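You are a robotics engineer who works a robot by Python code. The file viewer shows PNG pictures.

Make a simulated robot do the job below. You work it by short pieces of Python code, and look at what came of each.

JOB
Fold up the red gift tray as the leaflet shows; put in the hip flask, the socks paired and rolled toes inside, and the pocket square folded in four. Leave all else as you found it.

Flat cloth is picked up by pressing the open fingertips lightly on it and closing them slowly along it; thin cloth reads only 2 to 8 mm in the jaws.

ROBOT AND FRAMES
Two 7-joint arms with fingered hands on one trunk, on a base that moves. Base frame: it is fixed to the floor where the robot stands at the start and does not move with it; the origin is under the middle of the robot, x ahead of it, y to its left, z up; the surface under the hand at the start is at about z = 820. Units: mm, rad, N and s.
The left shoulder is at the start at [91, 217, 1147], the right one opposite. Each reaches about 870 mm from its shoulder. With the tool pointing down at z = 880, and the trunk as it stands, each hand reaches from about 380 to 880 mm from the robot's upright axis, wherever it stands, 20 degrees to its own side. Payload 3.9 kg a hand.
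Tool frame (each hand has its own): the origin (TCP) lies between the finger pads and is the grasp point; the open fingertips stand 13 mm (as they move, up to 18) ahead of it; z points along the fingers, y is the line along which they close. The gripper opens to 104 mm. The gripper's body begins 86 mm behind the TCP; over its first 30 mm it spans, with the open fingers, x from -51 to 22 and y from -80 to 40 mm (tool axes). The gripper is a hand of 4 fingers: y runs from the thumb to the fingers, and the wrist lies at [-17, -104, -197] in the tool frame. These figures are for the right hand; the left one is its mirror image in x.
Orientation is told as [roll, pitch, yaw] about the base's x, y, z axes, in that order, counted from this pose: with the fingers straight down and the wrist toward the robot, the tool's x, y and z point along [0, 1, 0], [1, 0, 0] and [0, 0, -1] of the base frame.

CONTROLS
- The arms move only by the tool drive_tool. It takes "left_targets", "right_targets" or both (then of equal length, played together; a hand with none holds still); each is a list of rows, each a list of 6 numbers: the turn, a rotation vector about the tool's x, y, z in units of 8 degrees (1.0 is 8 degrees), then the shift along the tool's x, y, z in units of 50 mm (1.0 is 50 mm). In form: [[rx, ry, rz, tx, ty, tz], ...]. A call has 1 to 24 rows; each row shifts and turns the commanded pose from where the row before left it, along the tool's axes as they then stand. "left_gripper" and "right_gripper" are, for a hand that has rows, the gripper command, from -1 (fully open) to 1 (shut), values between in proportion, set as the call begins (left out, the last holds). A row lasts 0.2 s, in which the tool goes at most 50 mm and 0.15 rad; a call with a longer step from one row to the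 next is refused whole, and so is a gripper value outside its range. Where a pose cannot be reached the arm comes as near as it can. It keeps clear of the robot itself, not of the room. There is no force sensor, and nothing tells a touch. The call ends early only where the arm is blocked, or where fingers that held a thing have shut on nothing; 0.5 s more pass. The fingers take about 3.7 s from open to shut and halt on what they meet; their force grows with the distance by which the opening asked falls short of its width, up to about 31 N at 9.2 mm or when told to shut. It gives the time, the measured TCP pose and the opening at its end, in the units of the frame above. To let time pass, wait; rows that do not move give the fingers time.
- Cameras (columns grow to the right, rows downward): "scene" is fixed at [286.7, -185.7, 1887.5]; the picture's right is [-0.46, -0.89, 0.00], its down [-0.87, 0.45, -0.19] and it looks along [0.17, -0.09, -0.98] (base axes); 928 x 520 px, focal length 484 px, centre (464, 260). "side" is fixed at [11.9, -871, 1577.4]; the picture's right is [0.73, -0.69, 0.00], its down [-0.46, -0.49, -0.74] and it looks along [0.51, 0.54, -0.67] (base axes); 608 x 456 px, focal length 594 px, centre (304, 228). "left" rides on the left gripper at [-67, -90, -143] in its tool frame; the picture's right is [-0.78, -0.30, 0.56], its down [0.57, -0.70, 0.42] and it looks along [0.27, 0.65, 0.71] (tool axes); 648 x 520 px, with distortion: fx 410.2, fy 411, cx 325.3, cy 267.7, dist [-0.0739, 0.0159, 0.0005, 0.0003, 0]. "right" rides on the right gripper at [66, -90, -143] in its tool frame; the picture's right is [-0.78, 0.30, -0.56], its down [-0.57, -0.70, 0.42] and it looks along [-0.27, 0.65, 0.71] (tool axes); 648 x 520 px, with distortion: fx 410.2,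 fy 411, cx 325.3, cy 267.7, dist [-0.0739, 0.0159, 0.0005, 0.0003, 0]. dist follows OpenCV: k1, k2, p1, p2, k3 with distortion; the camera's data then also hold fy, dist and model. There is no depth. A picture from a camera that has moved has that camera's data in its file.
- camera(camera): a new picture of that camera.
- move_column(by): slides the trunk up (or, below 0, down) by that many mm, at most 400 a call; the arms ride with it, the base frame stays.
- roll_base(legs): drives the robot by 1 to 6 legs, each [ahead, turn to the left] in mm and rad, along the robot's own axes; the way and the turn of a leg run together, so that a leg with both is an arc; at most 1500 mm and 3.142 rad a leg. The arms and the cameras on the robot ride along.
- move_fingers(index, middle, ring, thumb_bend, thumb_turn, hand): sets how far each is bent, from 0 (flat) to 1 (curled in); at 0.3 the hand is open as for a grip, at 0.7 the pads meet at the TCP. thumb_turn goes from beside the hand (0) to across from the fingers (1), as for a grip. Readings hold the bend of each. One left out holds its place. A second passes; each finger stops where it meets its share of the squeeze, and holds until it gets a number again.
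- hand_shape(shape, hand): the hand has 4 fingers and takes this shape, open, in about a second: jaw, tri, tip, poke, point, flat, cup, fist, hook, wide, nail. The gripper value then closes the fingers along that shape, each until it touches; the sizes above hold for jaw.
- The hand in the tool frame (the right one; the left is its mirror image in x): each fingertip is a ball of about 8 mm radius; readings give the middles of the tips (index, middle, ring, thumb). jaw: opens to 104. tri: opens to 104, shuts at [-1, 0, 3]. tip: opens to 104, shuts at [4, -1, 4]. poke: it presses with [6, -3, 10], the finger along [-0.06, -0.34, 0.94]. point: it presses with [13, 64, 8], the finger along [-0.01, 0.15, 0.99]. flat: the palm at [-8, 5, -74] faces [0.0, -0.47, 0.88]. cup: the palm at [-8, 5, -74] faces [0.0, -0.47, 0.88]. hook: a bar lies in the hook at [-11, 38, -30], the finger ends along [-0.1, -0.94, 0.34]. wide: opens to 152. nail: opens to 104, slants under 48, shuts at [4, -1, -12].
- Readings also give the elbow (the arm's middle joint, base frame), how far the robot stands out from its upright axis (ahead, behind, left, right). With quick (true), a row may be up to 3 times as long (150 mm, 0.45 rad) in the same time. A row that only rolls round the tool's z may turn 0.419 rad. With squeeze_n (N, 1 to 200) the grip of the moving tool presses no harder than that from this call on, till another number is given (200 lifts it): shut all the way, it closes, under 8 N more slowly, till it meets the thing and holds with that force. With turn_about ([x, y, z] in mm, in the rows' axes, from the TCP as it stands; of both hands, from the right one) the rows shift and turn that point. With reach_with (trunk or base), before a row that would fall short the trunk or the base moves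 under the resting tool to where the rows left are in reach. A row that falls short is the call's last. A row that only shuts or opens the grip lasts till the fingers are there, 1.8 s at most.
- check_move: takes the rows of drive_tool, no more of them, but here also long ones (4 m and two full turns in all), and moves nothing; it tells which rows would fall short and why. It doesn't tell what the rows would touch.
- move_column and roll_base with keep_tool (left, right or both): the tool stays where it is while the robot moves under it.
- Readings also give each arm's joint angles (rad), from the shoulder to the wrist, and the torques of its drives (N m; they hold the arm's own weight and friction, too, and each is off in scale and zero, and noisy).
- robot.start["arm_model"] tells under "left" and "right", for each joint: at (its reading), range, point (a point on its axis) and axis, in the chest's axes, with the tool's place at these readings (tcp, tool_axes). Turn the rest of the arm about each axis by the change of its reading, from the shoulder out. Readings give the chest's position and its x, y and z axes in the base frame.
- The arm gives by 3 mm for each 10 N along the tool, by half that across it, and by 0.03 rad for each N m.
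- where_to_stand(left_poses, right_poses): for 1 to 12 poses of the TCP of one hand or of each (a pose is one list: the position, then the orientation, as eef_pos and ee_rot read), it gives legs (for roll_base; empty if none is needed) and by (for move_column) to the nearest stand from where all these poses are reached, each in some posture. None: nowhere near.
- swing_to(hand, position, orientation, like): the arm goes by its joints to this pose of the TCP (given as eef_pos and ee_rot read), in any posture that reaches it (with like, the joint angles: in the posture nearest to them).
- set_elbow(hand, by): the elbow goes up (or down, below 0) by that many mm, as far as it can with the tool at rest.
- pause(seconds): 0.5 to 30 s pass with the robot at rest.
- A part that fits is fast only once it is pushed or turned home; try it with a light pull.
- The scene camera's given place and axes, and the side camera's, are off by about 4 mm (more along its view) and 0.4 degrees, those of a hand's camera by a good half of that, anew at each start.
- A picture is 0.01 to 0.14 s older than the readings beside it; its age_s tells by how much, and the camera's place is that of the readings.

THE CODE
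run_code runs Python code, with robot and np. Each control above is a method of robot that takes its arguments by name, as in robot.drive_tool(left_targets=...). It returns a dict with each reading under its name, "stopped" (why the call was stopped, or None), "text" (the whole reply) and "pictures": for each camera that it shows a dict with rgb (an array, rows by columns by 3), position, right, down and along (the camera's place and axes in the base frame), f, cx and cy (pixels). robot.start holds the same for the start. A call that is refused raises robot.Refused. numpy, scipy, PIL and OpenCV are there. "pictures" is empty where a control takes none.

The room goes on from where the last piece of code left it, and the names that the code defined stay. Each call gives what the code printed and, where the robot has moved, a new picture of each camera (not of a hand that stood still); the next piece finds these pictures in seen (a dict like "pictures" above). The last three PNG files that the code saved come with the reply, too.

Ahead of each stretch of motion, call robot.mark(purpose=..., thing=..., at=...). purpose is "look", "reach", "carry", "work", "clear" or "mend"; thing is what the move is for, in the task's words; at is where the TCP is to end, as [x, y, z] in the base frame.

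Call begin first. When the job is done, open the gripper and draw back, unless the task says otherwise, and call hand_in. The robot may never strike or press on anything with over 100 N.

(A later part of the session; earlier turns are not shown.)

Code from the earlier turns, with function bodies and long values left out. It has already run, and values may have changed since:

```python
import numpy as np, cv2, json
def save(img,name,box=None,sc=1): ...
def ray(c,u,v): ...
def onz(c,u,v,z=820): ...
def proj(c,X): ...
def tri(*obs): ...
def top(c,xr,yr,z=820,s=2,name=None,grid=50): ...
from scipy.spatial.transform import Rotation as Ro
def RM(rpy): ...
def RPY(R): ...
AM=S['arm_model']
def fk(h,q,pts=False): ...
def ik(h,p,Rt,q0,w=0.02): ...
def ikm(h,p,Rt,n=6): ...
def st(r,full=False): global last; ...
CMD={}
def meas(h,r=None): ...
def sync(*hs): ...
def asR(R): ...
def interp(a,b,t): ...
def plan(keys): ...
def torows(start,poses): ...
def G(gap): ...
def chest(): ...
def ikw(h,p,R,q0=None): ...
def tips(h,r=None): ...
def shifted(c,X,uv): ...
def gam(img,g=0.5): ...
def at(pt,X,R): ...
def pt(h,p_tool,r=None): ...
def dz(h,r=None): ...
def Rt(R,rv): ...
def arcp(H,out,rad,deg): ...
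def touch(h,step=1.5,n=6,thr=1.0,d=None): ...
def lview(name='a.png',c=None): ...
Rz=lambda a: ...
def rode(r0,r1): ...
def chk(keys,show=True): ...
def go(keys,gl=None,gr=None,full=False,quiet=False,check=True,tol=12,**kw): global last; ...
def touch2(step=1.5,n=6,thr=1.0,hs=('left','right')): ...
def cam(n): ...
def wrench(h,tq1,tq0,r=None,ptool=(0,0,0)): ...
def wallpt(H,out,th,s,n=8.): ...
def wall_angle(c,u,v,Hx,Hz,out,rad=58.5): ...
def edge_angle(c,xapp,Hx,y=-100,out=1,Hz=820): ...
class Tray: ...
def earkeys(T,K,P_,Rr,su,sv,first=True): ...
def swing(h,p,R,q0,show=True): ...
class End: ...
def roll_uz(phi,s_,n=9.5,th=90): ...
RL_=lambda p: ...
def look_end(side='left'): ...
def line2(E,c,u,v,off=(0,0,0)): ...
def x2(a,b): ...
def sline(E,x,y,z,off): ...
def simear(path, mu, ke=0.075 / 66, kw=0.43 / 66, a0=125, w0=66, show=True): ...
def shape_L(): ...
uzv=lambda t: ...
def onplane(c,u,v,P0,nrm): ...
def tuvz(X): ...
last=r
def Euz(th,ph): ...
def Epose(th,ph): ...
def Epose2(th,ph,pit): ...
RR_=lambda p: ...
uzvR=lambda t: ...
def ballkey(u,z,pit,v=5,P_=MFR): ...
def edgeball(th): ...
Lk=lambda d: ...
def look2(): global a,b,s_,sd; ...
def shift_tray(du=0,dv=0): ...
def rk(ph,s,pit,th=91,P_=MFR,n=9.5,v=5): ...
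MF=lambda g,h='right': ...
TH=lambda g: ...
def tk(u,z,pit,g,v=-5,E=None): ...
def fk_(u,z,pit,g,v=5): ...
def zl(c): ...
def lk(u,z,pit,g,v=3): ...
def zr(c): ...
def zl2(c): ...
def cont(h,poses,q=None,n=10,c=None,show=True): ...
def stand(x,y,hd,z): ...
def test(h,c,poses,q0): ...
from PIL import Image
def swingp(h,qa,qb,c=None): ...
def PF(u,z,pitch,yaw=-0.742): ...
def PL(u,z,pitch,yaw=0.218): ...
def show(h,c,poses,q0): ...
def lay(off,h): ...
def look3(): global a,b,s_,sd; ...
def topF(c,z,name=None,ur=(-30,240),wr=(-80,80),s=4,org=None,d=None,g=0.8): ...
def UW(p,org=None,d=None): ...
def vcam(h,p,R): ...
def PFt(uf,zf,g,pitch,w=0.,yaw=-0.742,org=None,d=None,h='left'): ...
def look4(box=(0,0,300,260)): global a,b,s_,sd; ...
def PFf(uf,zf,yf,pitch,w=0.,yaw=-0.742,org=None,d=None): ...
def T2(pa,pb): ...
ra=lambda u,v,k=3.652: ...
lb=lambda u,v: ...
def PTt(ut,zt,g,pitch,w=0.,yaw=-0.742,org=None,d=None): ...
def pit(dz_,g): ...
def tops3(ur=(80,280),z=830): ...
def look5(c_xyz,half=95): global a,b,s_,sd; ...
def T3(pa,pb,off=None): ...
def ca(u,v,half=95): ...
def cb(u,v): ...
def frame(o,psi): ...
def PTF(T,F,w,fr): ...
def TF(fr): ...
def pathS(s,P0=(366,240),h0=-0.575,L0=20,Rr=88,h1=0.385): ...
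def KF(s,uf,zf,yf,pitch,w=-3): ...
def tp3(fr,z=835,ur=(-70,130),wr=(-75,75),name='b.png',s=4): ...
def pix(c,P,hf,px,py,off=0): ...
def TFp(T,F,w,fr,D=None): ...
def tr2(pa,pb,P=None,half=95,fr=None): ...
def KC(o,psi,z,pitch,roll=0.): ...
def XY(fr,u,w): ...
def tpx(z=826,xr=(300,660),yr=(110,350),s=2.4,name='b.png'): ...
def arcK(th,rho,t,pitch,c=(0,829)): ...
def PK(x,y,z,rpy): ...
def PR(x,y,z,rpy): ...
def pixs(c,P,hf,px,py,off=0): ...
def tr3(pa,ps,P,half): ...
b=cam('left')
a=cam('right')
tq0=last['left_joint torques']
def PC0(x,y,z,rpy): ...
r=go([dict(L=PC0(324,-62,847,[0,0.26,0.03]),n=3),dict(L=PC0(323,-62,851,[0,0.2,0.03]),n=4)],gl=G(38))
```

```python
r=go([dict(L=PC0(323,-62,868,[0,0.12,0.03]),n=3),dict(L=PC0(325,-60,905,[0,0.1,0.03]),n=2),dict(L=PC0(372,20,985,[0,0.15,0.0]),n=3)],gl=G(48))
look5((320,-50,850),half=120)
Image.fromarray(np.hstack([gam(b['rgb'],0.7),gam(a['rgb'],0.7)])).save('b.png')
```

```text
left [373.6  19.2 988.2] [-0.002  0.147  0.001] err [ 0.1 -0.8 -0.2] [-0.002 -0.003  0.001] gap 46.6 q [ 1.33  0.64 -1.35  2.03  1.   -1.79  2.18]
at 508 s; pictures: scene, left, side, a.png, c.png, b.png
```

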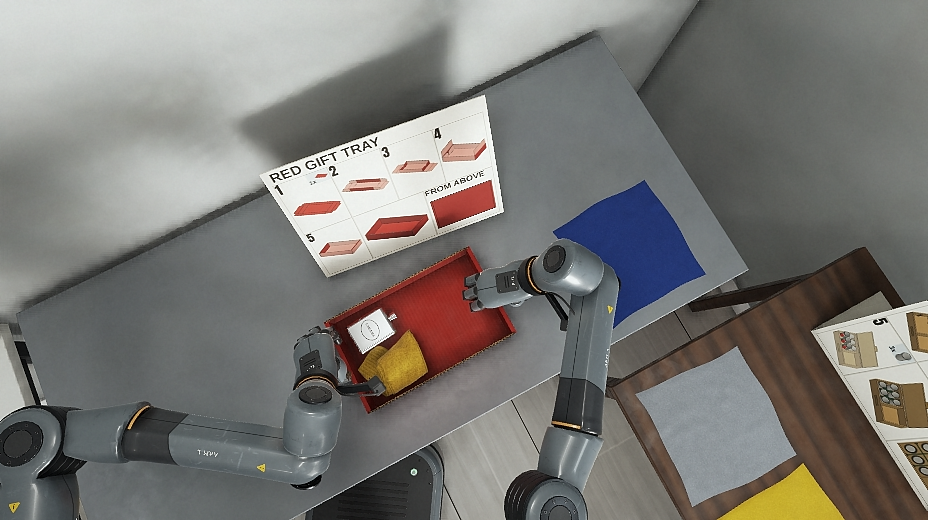

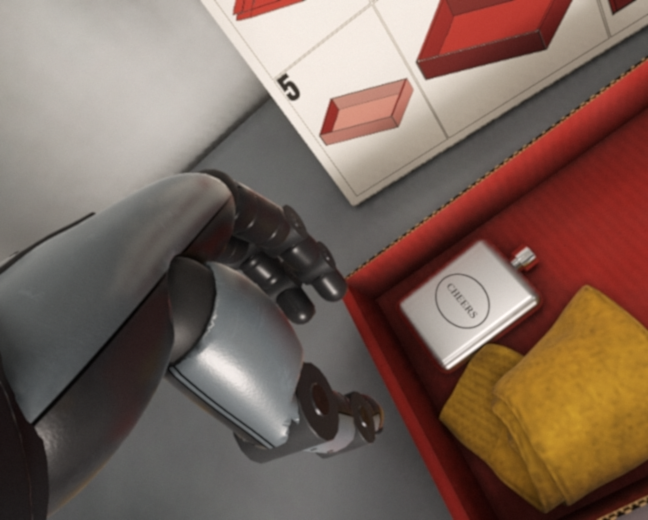

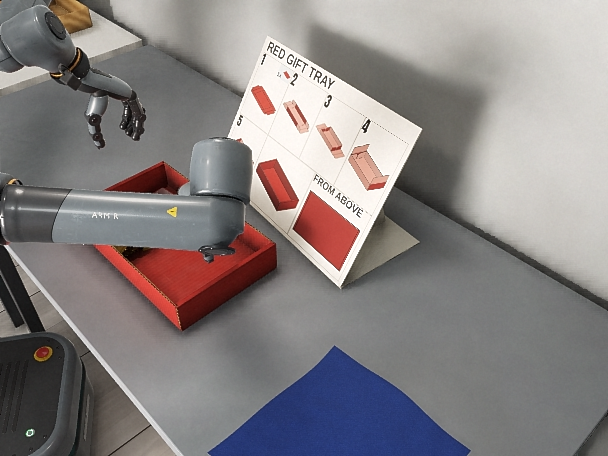

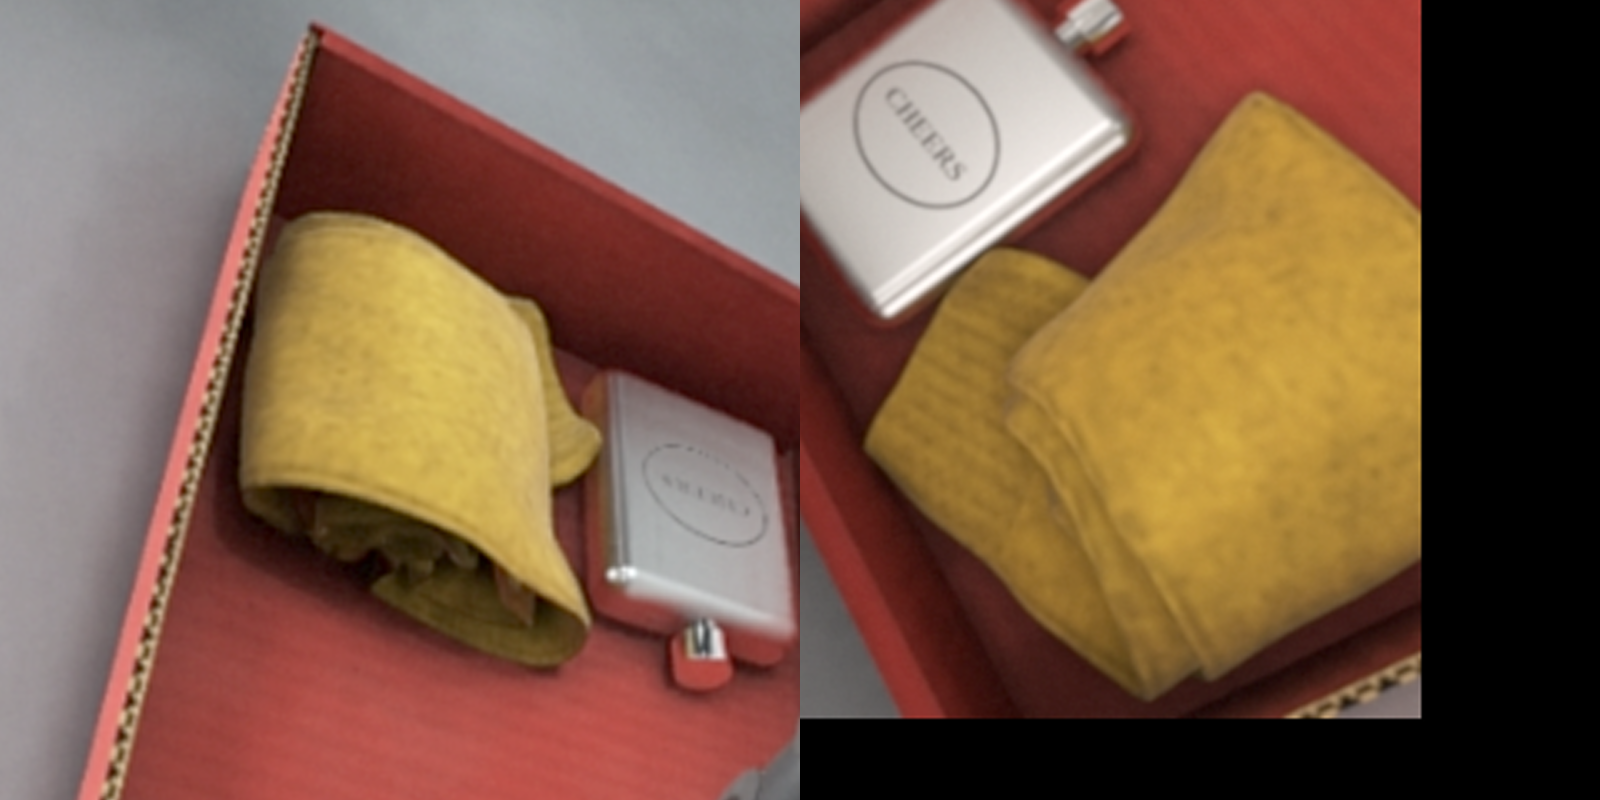

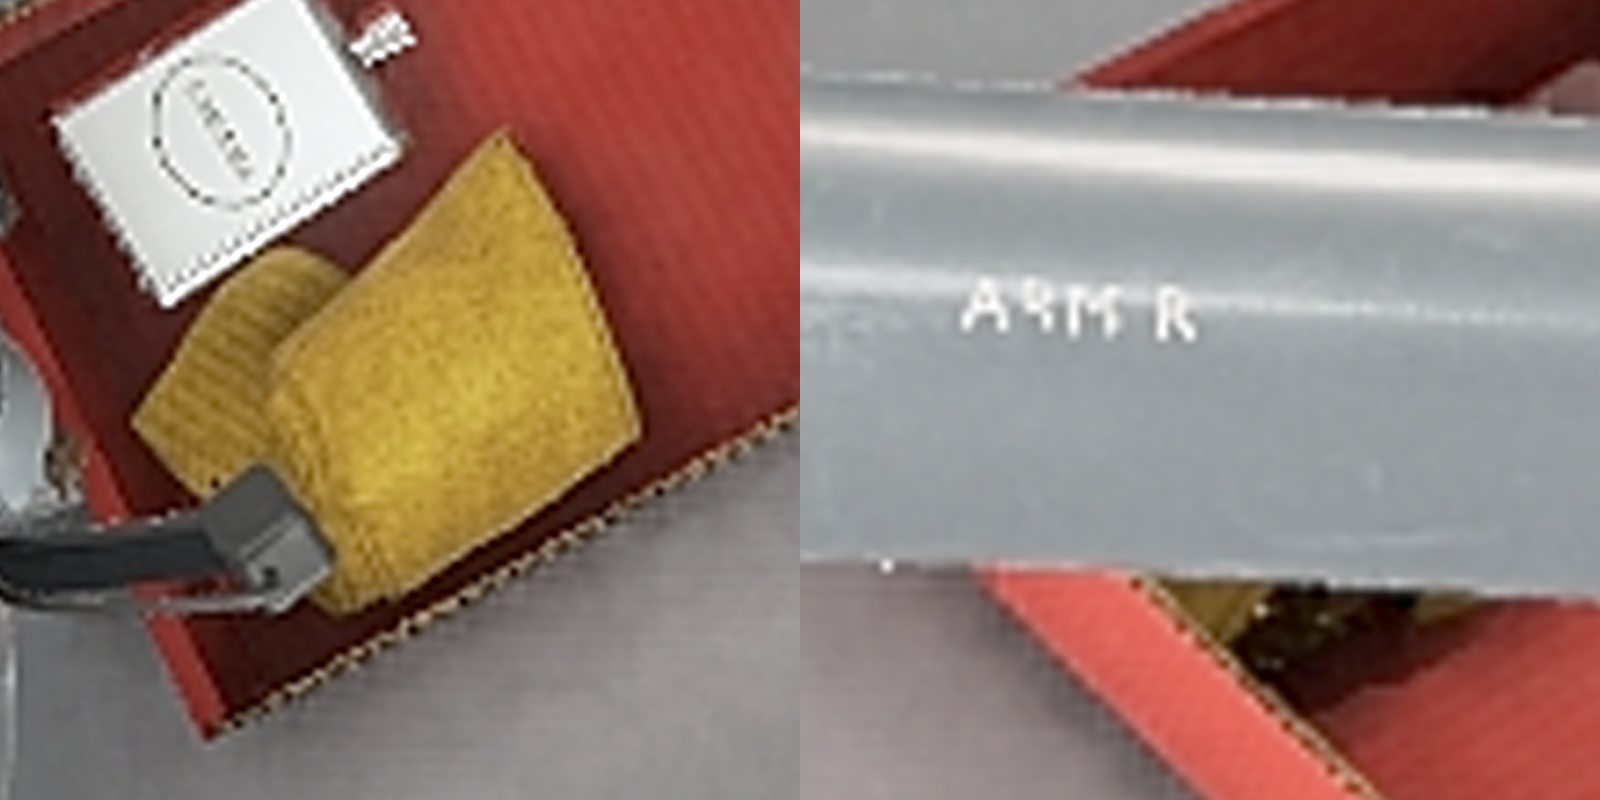

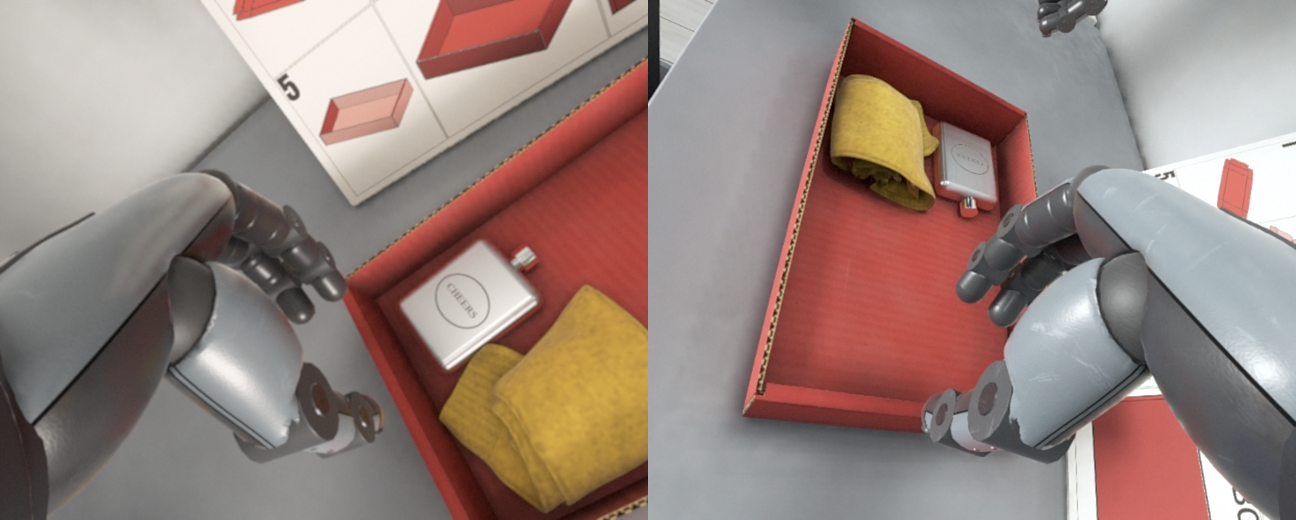

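```python
tpx(z=830,xr=(250,480),yr=(-140,50),s=3.1,name='b.png'); tpx(z=860,xr=(250,480),yr=(-140,50),s=3.1,name='c.png')
u,v=proj(a,np.array([325,-105,842.])); u=int(u); v=int(v)
im=a['rgb'][v-45:v+40,u-65:u+65].astype(float); im=(np.clip(im/170,0,1)**0.55*255).astype(np.uint8)
Image.fromarray(cv2.resize(im,None,fx=9,fy=9,interpolation=cv2.INTER_CUBIC)).save('a.png')
```

```text
at 508 s; pictures: b.png, c.png, a.png
```

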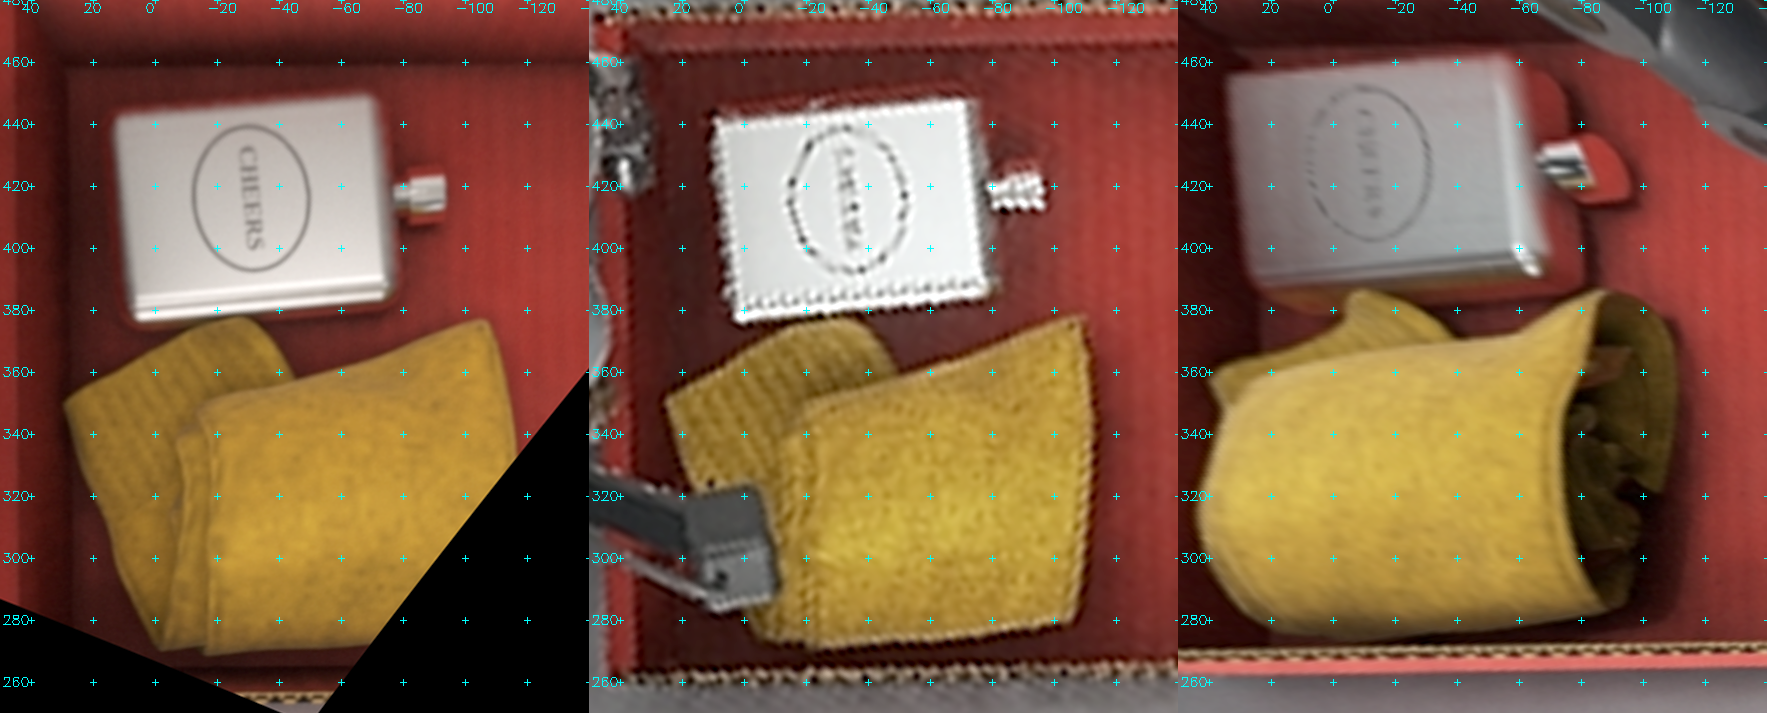

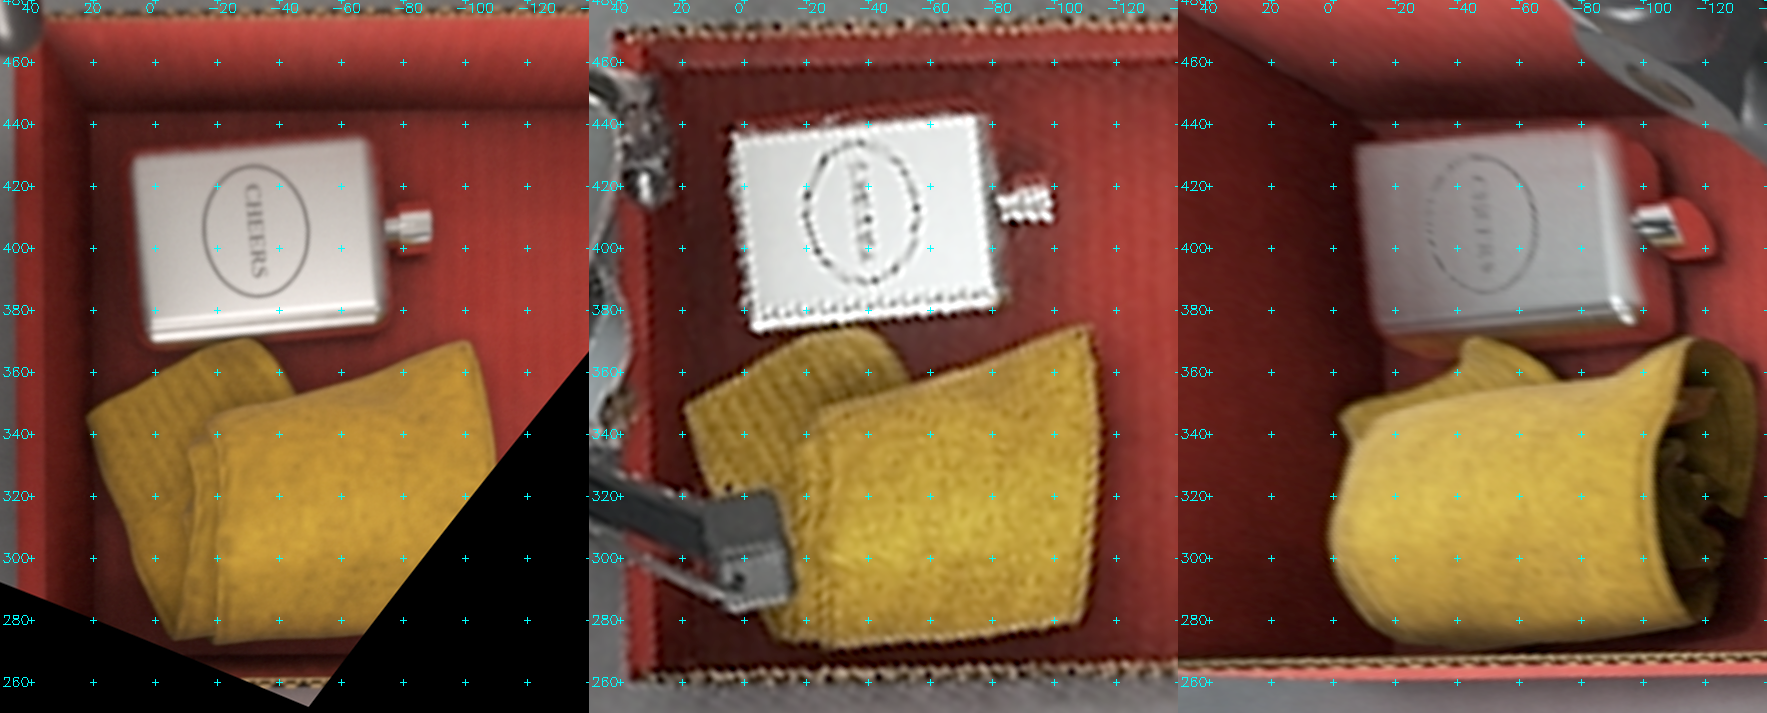

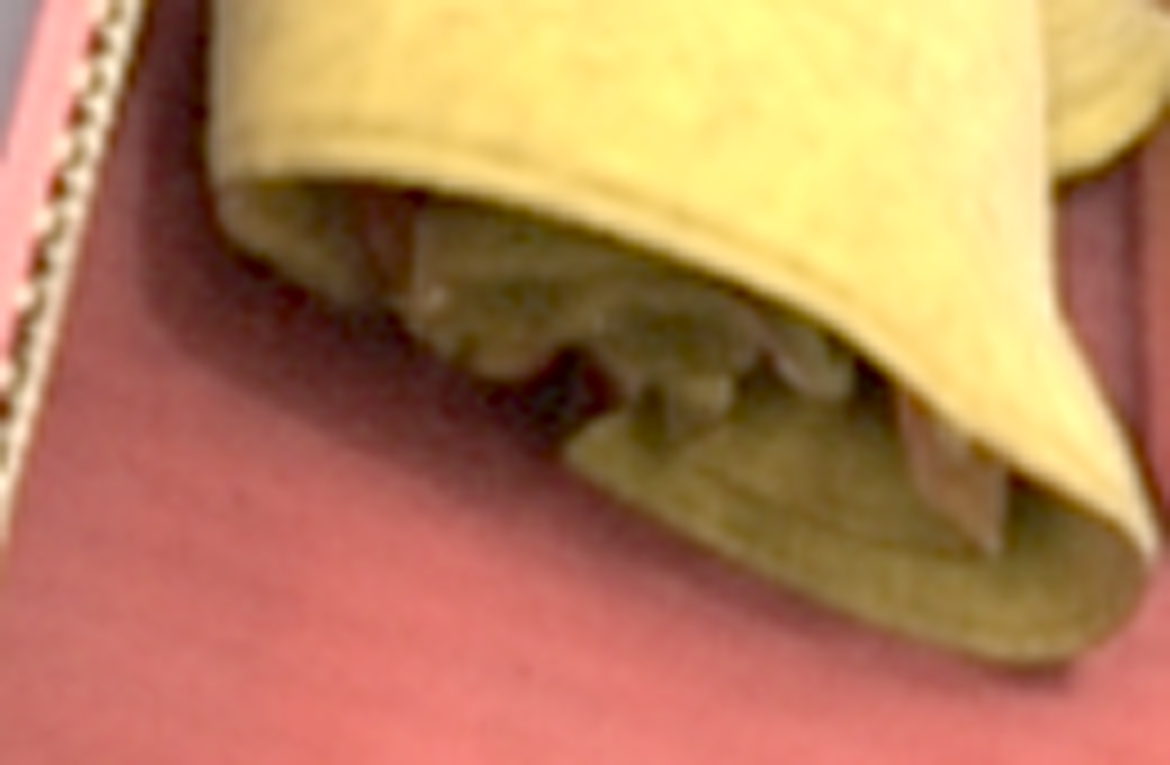

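```python
print([ (np.round(j['range'],2)) for j in AM['right']['joints']] if 'joints' in AM['right'] else AM['right'].keys())
s_=cam('scene')
for nm,p,z in [('brown corner',(612,388),790),('brown far',(865,248),790),('brown near',(720,520),790),('leaflet2 bl',(812,330),800),('leaflet2 br',(915,520),800),('leaflet2 top',(928,302),1040),('table corner',(747,270),820)]:
    print(nm,onz(s_,*p,z).round())
Image.fromarray(top(s_,(-350,700),(-1050,150),z=805,s=1.0,grid=100)).save('a.png')
```

```text
dict_keys(['at', 'range', 'point', 'axis', 'slides', 'tcp', 'tool_axes'])
brown corner [  77. -443.  790.]
brown far [   80. -1126.   790.]
brown near [-256. -508.  790.]
leaflet2 bl [ -17. -901.  800.]
leaflet2 br [-436. -864.  800.]
leaflet2 top [  -3. -952. 1040.]
table corner [ 165. -835.  820.]
at 508 s; pictures: a.png
```

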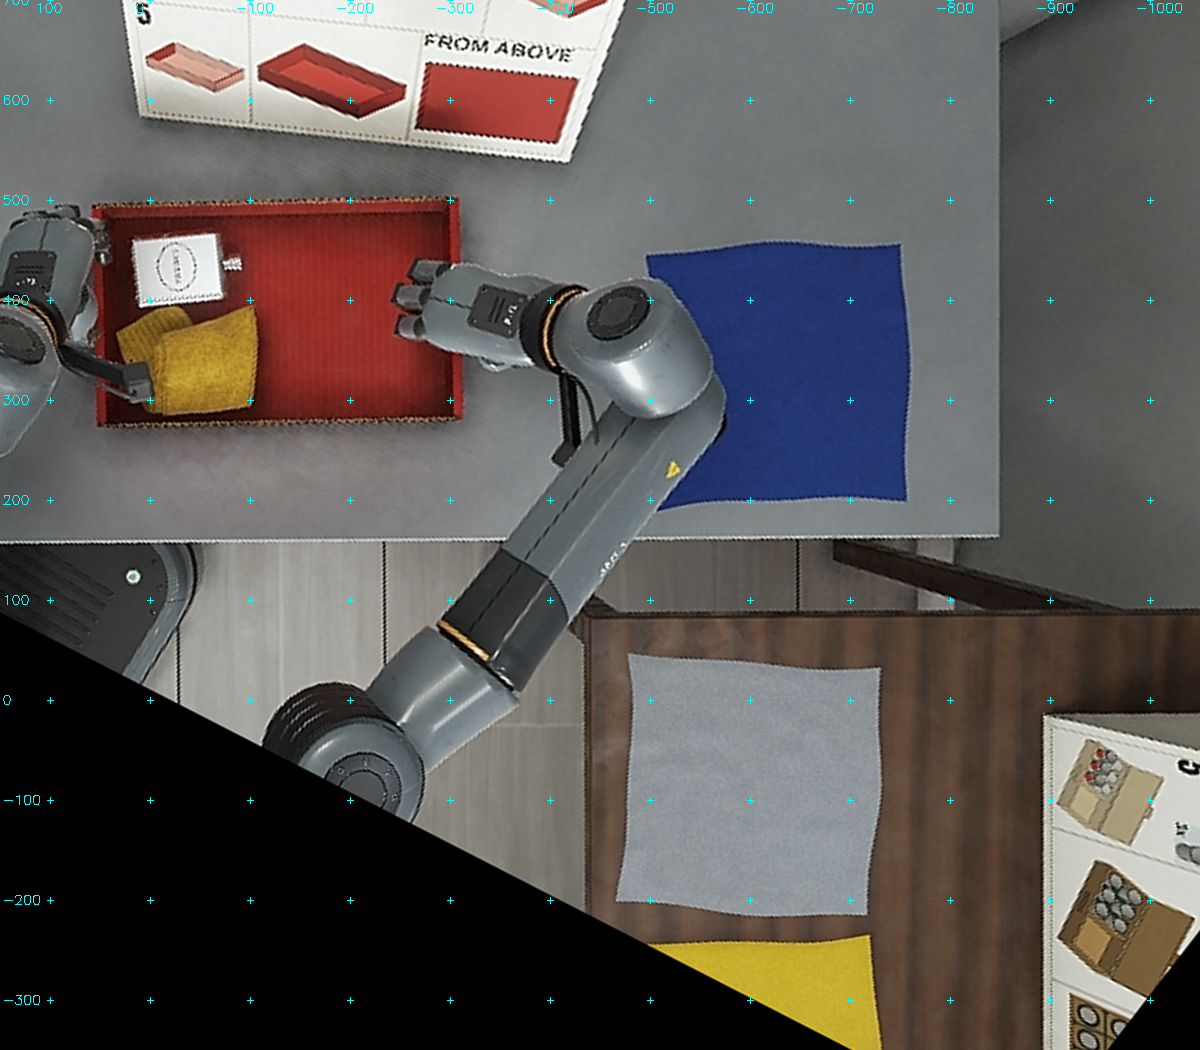

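```python
print(np.round(AM['right']['range'],2)); print(np.round(AM['left']['range'],2))
LA=[((322,-515,833),[0,0,0]),((300,-480,985),[0,0,0]),((415,-430,850),[0,0.4,0]),((400,-520,900),[0,0,-0.8]),((400,-535,833),[0,0,-1.57]),((400,-420,1040),[0,0,-1.57]),((400,-290,960),[0,-0.2,-1.57]),((400,-160,850),[0,-0.4,-1.57])]
RA=[((326,-725,833),[0,0,0]),((300,-690,985),[0,0,0]),((415,-640,850),[0,0.4,0]),((330,-600,900),[0,0,0.8]),((314,-535,833),[0,0,1.57]),((314,-420,1040),[0,0,1.57]),((314,-290,960),[0,0.2,1.57]),((314,-160,850),[0,0.4,1.57])]
def tst(h,c,PS,q0,n=3):
    cc,A=c; q=np.array(q0,float); o_=[]; prev=None
    for p_,e_ in PS:
        P_=(np.array(p_,float),RM(e_)); es=[];ms=[]
        for i in (range(n) if prev is not None else [n-1]):
            pp,RR_=interp(prev,P_,(i+1)/n) if prev is not None else P_
            for _ in range(1 if prev is not None else 3): q,e,mg=ik(h,A.T@(pp-cc),A.T@RR_,q)
            es.append(e); ms.append(mg)
        prev=P_; el=cc+A@fk(h,q,True)[2][3]
        o_.append((q.round(2).tolist(),round(float(max(es)),3),round(float(min(ms)),2),el.round().tolist()))
    return o_
qL=last['left_joint angles']; qR=last['right_joint angles']
for sx,sy,hd,z in [(-40,-100,-0.6,1228),(-20,-80,-0.9,1228),(-20,-100,-0.4,1228),(-40,-100,-0.6,1300)]:
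    c=stand(sx,sy,hd,z); print('stand',sx,sy,hd,z)
    for nm,h,PS,q0 in [('L','left',LA,qL),('R B1','right',RA,[0.63,1.24,-0.76,1.59,-1.2,1.12,1.98]),('R B2','right',RA,[0.4,1.3,-0.5,1.2,1.25,-0.77,0.2])]:
        o_=tst(h,c,PS,q0); print('  ',nm,'err',[x[1] for x in o_],'margin',[x[2] for x in o_])
```

```text
[[-1.15  2.97]
 [-0.4   2.57]
 [-2.57  2.57]
 [ 0.03  2.51]
 [-2.86  2.86]
 [-2.01  2.01]
 [-3.    3.  ]]
[[-1.15  2.97]
 [-0.4   2.57]
 [-2.57  2.57]
 [ 0.03  2.51]
 [-2.86  2.86]
 [-2.01  2.01]
 [-3.    3.  ]]
stand -40 -100 -0.6 1228
   L err [0.0, 0.0, 0.0, 0.0, 0.0, 0.0, 0.001, 0.001] margin [0.42, 0.48, 0.58, 0.72, 0.73, 0.5, 0.18, 0.16]
   R B1 err [0.0, 0.0, 0.001, 0.0, 0.0, 0.0, 0.0, 0.0] margin [0.89, 0.52, 0.33, 0.61, 0.69, 0.72, 0.82, 0.58]
   R B2 err [0.0, 0.0, 0.0, 0.0, 0.0, 0.0, 0.0, 0.0] margin [1.15, 0.71, 0.87, 0.85, 0.62, 0.59, 0.46, 0.49]
stand -20 -80 -0.9 1228
   L err [0.0, 0.0, 0.0, 0.0, 0.0, 0.0, 0.003, 0.013] margin [0.4, 0.37, 0.48, 0.67, 0.76, 0.27, 0.0, 0.0]
   R B1 err [0.0, 0.0, 0.105, 0.009, 0.001, 0.0, 0.0, 0.0] margin [0.43, 0.65, 0.01, 0.19, 0.34, 0.58, 0.73, 0.36]
   R B2 err [0.0, 0.0, 0.082, 0.0, 0.0, 0.0, 0.0, 0.0] margin [0.84, 1.0, 0.33, 0.63, 0.49, 0.52, 0.61, 0.4]
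stand -20 -100 -0.4 1228
   L err [0.001, 0.001, 0.0, 0.0, 0.0, 0.0, 0.0, 0.0] margin [0.09, 0.22, 0.5, 0.53, 0.44, 0.65, 0.27, 0.24]
   R B1 err [0.0, 0.0, 0.001, 0.0, 0.0, 0.0, 0.0, 0.0] margin [1.04, 0.6, 0.24, 0.57, 0.79, 0.69, 0.57, 0.45]
   R B2 err [0.0, 0.0, 0.0, 0.0, 0.0, 0.0, 0.001, 0.0] margin [0.93, 0.55, 0.66, 0.73, 0.67, 0.4, 0.2, 0.24]
stand -40 -100 -0.6 1300
   L err [0.0, 0.0, 0.0, 0.0, 0.0, 0.0, 0.0, 0.0] margin [0.28, 0.42, 0.53, 0.7, 0.62, 0.55, 0.3, 0.3]
   R B1 err [0.0, 0.0, 0.011, 0.0, 0.0, 0.0, 0.0, 0.0] margin [0.78, 0.65, 0.15, 0.66, 0.69, 0.75, 0.86, 0.54]
   R B2 err [0.0, 0.0, 0.0, 0.0, 0.0, 0.0, 0.0, 0.0] margin [1.11, 0.78, 0.61, 0.89, 0.65, 0.66, 0.54, 0.57]
at 508 s; pictures: none, as the robot has not moved
```

```python
bx,by,bh=last['robot x, y, heading']; tx,ty,th=-40,-100,-0.6
def pre(p,yaw):
    Rz=Ro.from_rotvec([0,0,bh-th]).as_matrix()
    return (Rz@(np.array(p,float)-[tx,ty,0])+[bx,by,0],RM([0,0,yaw+bh-th]))
KL=pre((395,-390,1000),0); KR=pre((330,-615,1030),0.0)
print(KL[0].round(),KR[0].round())
print(chk([dict(L=KL,R=KR)]))
q=cont('right',[CMD['right'],KR],n=5)
d=np.array([tx-bx,ty-by]); hd=np.arctan2(d[1],d[0]); print(hd,np.linalg.norm(d))
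for h,K in (('L',KL),('R',KR)):
    rel=Ro.from_rotvec([0,0,-bh]).as_matrix()@(K[0]-[bx,by,0])
    print(h,[(Ro.from_rotvec([0,0,h_]).as_matrix()@rel+[x_,y_,0]).round().tolist() for x_,y_,h_ in [(bx,by,-1.1),(bx,by,hd),(tx,ty,hd),(tx,ty,-1.1),(tx,ty,th)]])
```

```text
[ 410.   30. 1000.] [ 352. -197. 1030.]
9 rows; ok
True
right [ 352. -197. 1030.] [ 1.78  1.42 -2.02  1.67 -1.02  0.53  2.83] err 0.0 margin 0.18
-1.5831261581706362 405.5308249689535
L [[208.0, -158.0, 1000.0], [-35.0, -217.0, 1000.0], [-40.0, -623.0, 1000.0], [203.0, -563.0, 1000.0], [395.0, -390.0, 1000.0]]
R [[43.0, -324.0, 1030.0], [-258.0, -288.0, 1030.0], [-263.0, -693.0, 1030.0], [38.0, -729.0, 1030.0], [330.0, -615.0, 1030.0]]
at 508 s; pictures: scene, side
```

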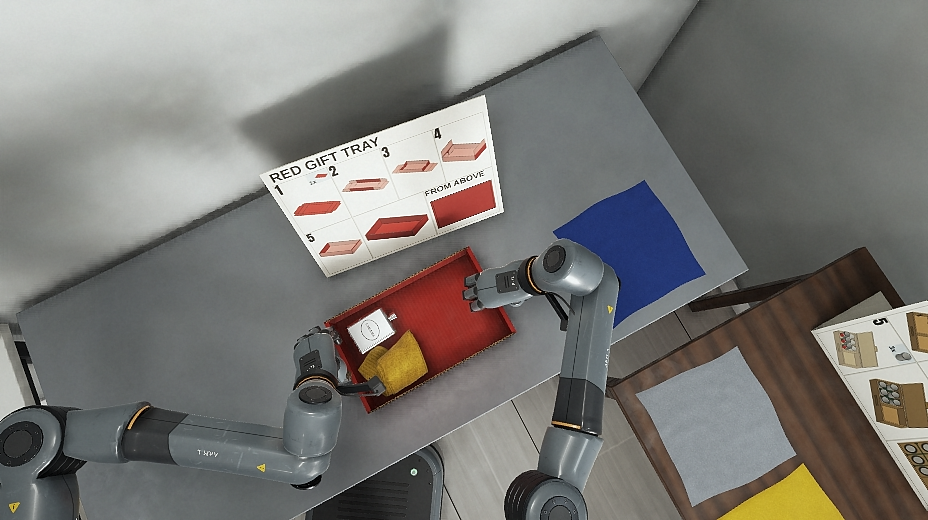

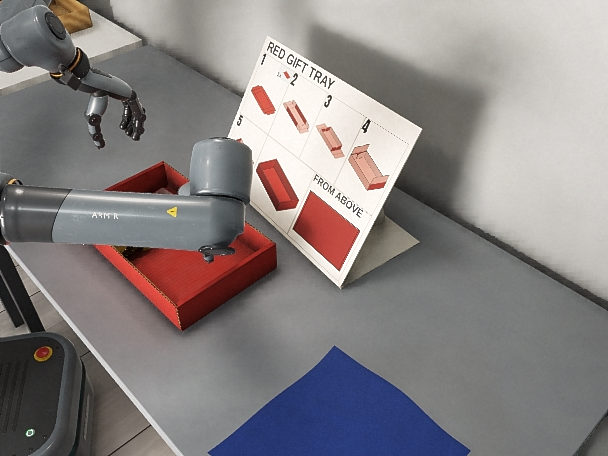

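```python
KR=pre((330,-615,1015),0.35)
robot.mark(purpose='reach',thing='pocket square',at=[322,-515,833])
r=go([dict(L=KL,R=KR)],gl=G(38),gr=G(38))
r=robot.roll_base(legs=[[0,float(hd-bh)],[float(np.linalg.norm(d)),0],[0,float(th-hd)]]); st(r,True); sync()
print(r['text'][-400:])
```

```text
left [410.3  29.7 999.5] [ 0.002 -0.002  0.035] err [ 0.7 -0.8 -0.5] [ 0.002 -0.002  0.001] gap 38.2 q [ 1.42  0.7  -1.45  2.05  0.95 -1.8   2.23]
right [ 352.1 -196.4 1014.6] [ 0.    -0.003  0.386] err [-0.2  0.2 -0.4] [ 0.001 -0.003  0.002] gap 38.4 q [ 0.86  1.23 -0.81  1.49 -1.32  1.03  2.47]
left [ 391.7 -392.5 1000.2] [ 0.002 -0.002  0.   ] jaw gap 38.2 q [ 1.42  0.7  -1.45  2.05  0.95 -1.8   2.22]
    bend [0.55, 0.56, 0.55, 0.55, 1.0] tips [[-9.2, 26.4, 4.0], [10.7, 26.5, 4.7], [31.9, 26.7, 0.9], [-0.3, -28.1, 3.2]] tq [17.68, 2.7, 8.75, -0.08, -1.31, -0.56, 0.3] elb [432.1, -57.2, 1232.2]
right [ 325.8 -616.6 1014.8] [ 0.    -0.003  0.355] jaw gap 38.4 q [ 0.86  1.23 -0.81  1.49 -1.32  1.03  2.47]
    bend [0.55, 0.56, 0.55, 0.55, 1.0] tips [[9.1, 27.9, 4.4], [-9.9, 26.2, 5.3], [-31.6, 27.3, 1.2], [0.2, -28.0, 3.0]] tq [11.1, 8.17, 8.65, 0.58, 1.33, -0.7, 0.07] elb [-105.9, -623.8, 1193.1]
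base [-42.1, -107.9, -0.594] chest [-45.2, -106.3, 1225.6] t 517.9
.806, 1.491, -1.325, 1.031, 2.471]
right_joint torques: [11.1, 8.17, 8.65, 0.58, 1.33, -0.7, 0.07]
right_elbow: [-105.9, -623.8, 1193.1]
trunk travel left (down, up): [-678.0, 262.0]
robot x, y, heading: [-42.1, -107.9, -0.594]
stands out: [660.0, 240.0, 370.0, 530.0]
chest position: [-45.2, -106.3, 1225.6]
chest axes: [[0.8257, -0.5642, -0.0001], [0.5642, 0.8257, 0.0005], [-0.0002, -0.0005, 1.0]]
at 518 s; pictures: scene, right, left, side
```

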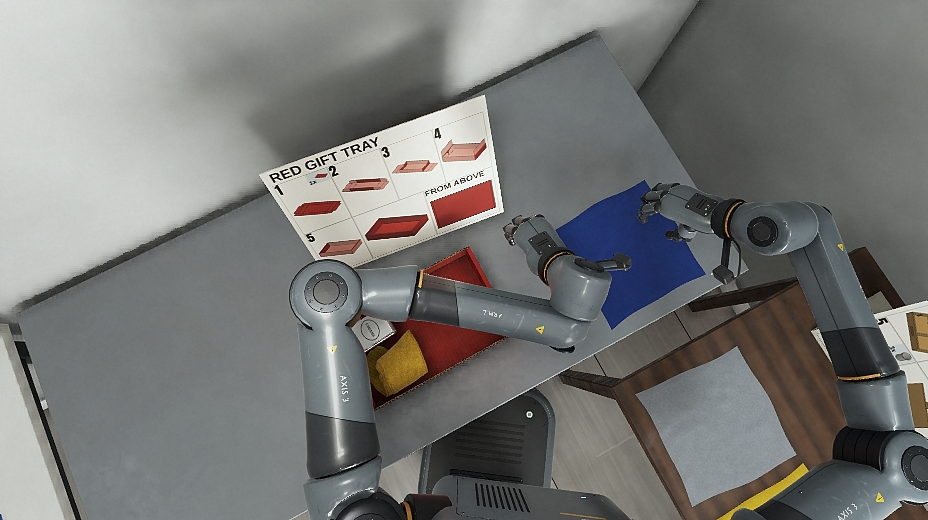

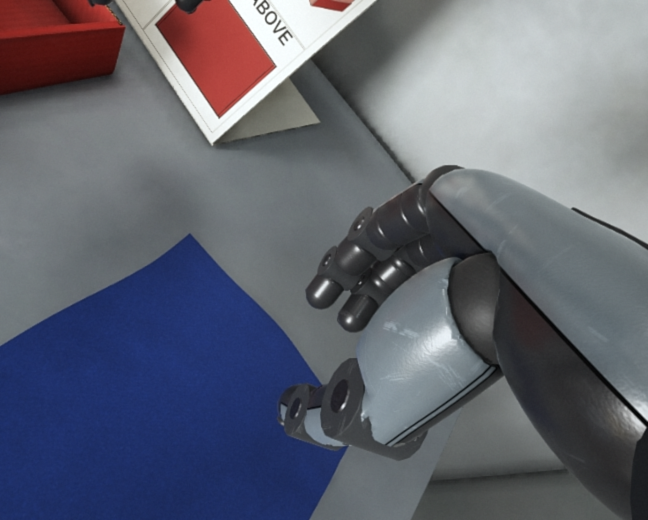

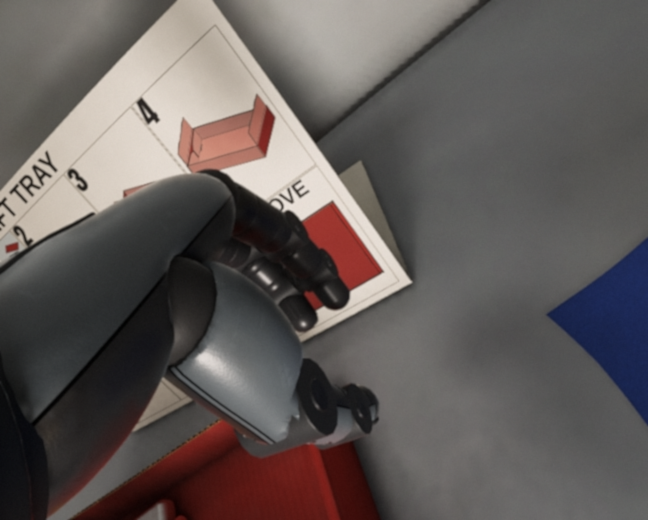

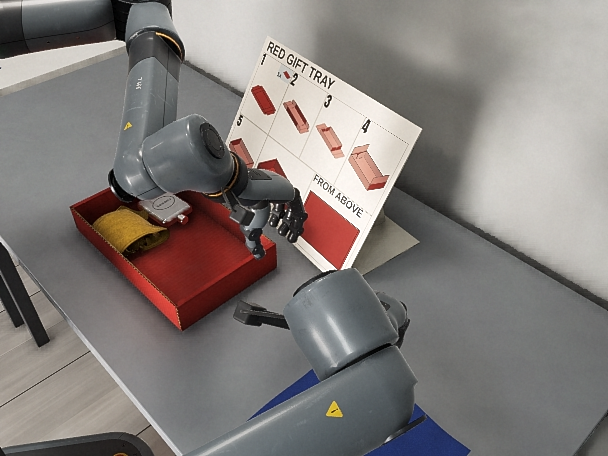

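```python
a=cam('right'); b=cam('left'); s_=cam('scene'); sd=cam('side')
print('far-left corner: right cam',onz(a,190.5,233.5,822).round(1),'left cam',onz(b,547,315,822).round(1),'scene',onz(s_,553.5,231,822).round(1), tri((a,190.5,233.5),(b,547,315)))
print('scene corners',[onz(s_,*p,822).round(1) for p in [(553.5,231),(645,180),(705,274.5),(612,329)]])
print('leaflet corner',onz(a,213,146,822).round(1),onz(b,413,283,822).round(1),onz(s_,503.5,212.5,822).round(1))
ims=[top(c,(150,520),(-800,-440),z=822,s=1.65) for c in (b,s_,a)]
Image.fromarray(gam(np.hstack(ims),0.75)).save('b.png')
```

```text
far-left corner: right cam [ 436.2 -488.5  822. ] left cam [ 422.4 -487.1  822. ] scene [ 441.6 -493.7  822. ] (array([ 423. , -489.4,  833.7]), [5.6, 5.6])
scene corners [array([ 441.6, -493.7,  822. ]), array([ 451.1, -742.1,  822. ]), array([ 199.8, -745.3,  822. ]), array([ 190.7, -499.3,  822. ])]
leaflet corner [ 530.7 -411.3  822. ] [ 513.1 -412.8  822. ] [ 532.  -413.3  822. ]
at 518 s; pictures: b.png
```

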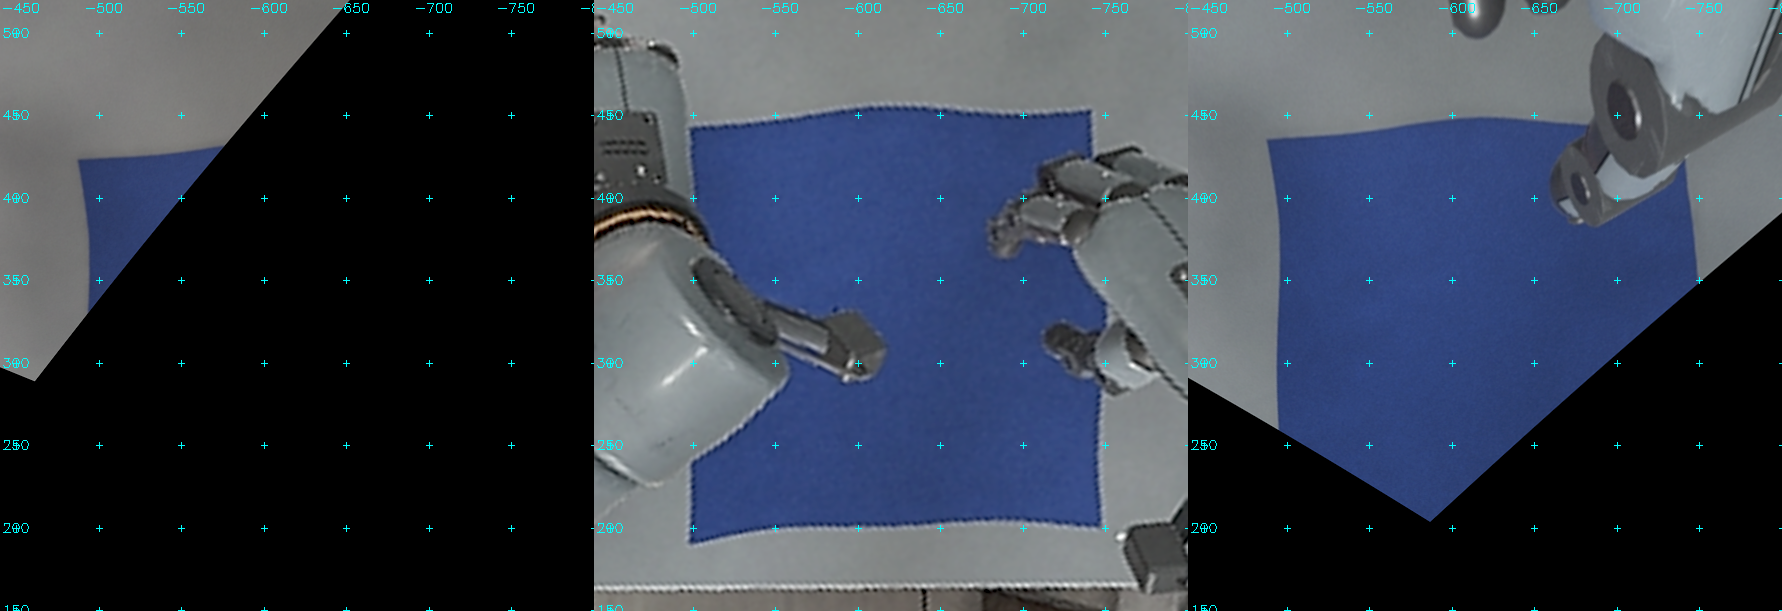

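```python
RSq=RM([0,-0.02,0.037])
def PCq(x,y,z,R): return at((0,-1,3.8),np.array([x,y,z],float),R)
ks=[dict(L=PCq(335,-480,900,RSq),R=PCq(324,-695,905,RM([0,-0.02,0.12]))),dict(L=PCq(303,-516,846,RSq),R=PCq(321,-719,850,RSq),v=25)]
r=go(ks,gl=G(46),gr=G(46),full=True)
def look6(xr,yr,z=822,s=1.65,zl=-2,zr=2):
    global a,b,s_,sd
    a=cam('right'); b=cam('left'); s_=cam('scene'); sd=cam('side')
    Image.fromarray(gam(np.hstack([top(b,xr,yr,z=z+zl,s=s),top(s_,xr,yr,z=z,s=s),top(a,xr,yr,z=z+zr,s=s)]),0.7)).save('b.png')
    Image.fromarray(np.hstack([gam(b['rgb'],0.65),gam(a['rgb'],0.65)])).save('a.png')
look6((150,520),(-800,-440))
print(tips('left'),tips('right'))
```

```text
left [ 303.5 -516.6  849.3] [ 0.    -0.021  0.037] err [-0.4 -0.6 -0.5] [ 0.    -0.001 -0.   ] gap 44.7 q [ 1.35  0.03 -1.66  1.32  0.86 -1.64  2.34]
    bend [0.52, 0.52, 0.52, 0.54, 1.0] tips [[-9.8, 32.0, 4.2], [11.4, 31.4, 4.6], [31.9, 30.6, 1.2], [0.2, -31.9, 2.5]] tq [16.79, 0.93, 7.19, 0.09, -1.36, -0.53, 0.3]
right [ 322.1 -718.9  853.5] [ 0.    -0.023  0.038] err [ 0.2  0.1 -0.3] [ 0.    -0.003  0.001] gap 44.7 q [ 0.69  1.04 -0.86  1.09 -1.35  0.74  2.35]
    bend [0.52, 0.53, 0.52, 0.54, 1.0] tips [[9.8, 31.6, 4.1], [-10.8, 30.4, 4.2], [-32.6, 31.1, 1.0], [-0.5, -30.8, 3.0]] tq [11.82, 9.07, 7.38, 1.2, 1.18, -0.52, 0.09]
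[[ 335.9 -525.2  845.8]
 [ 334.5 -504.   845.4]
 [ 332.9 -483.6  848.7]
 [ 271.7 -517.6  846.1]] [[ 353.4 -707.9  850.1]
 [ 353.  -728.5  850. ]
 [ 354.4 -750.3  853.2]
 [ 291.4 -720.6  849.8]]
at 520 s; pictures: scene, right, left, side, b.png, a.png
```

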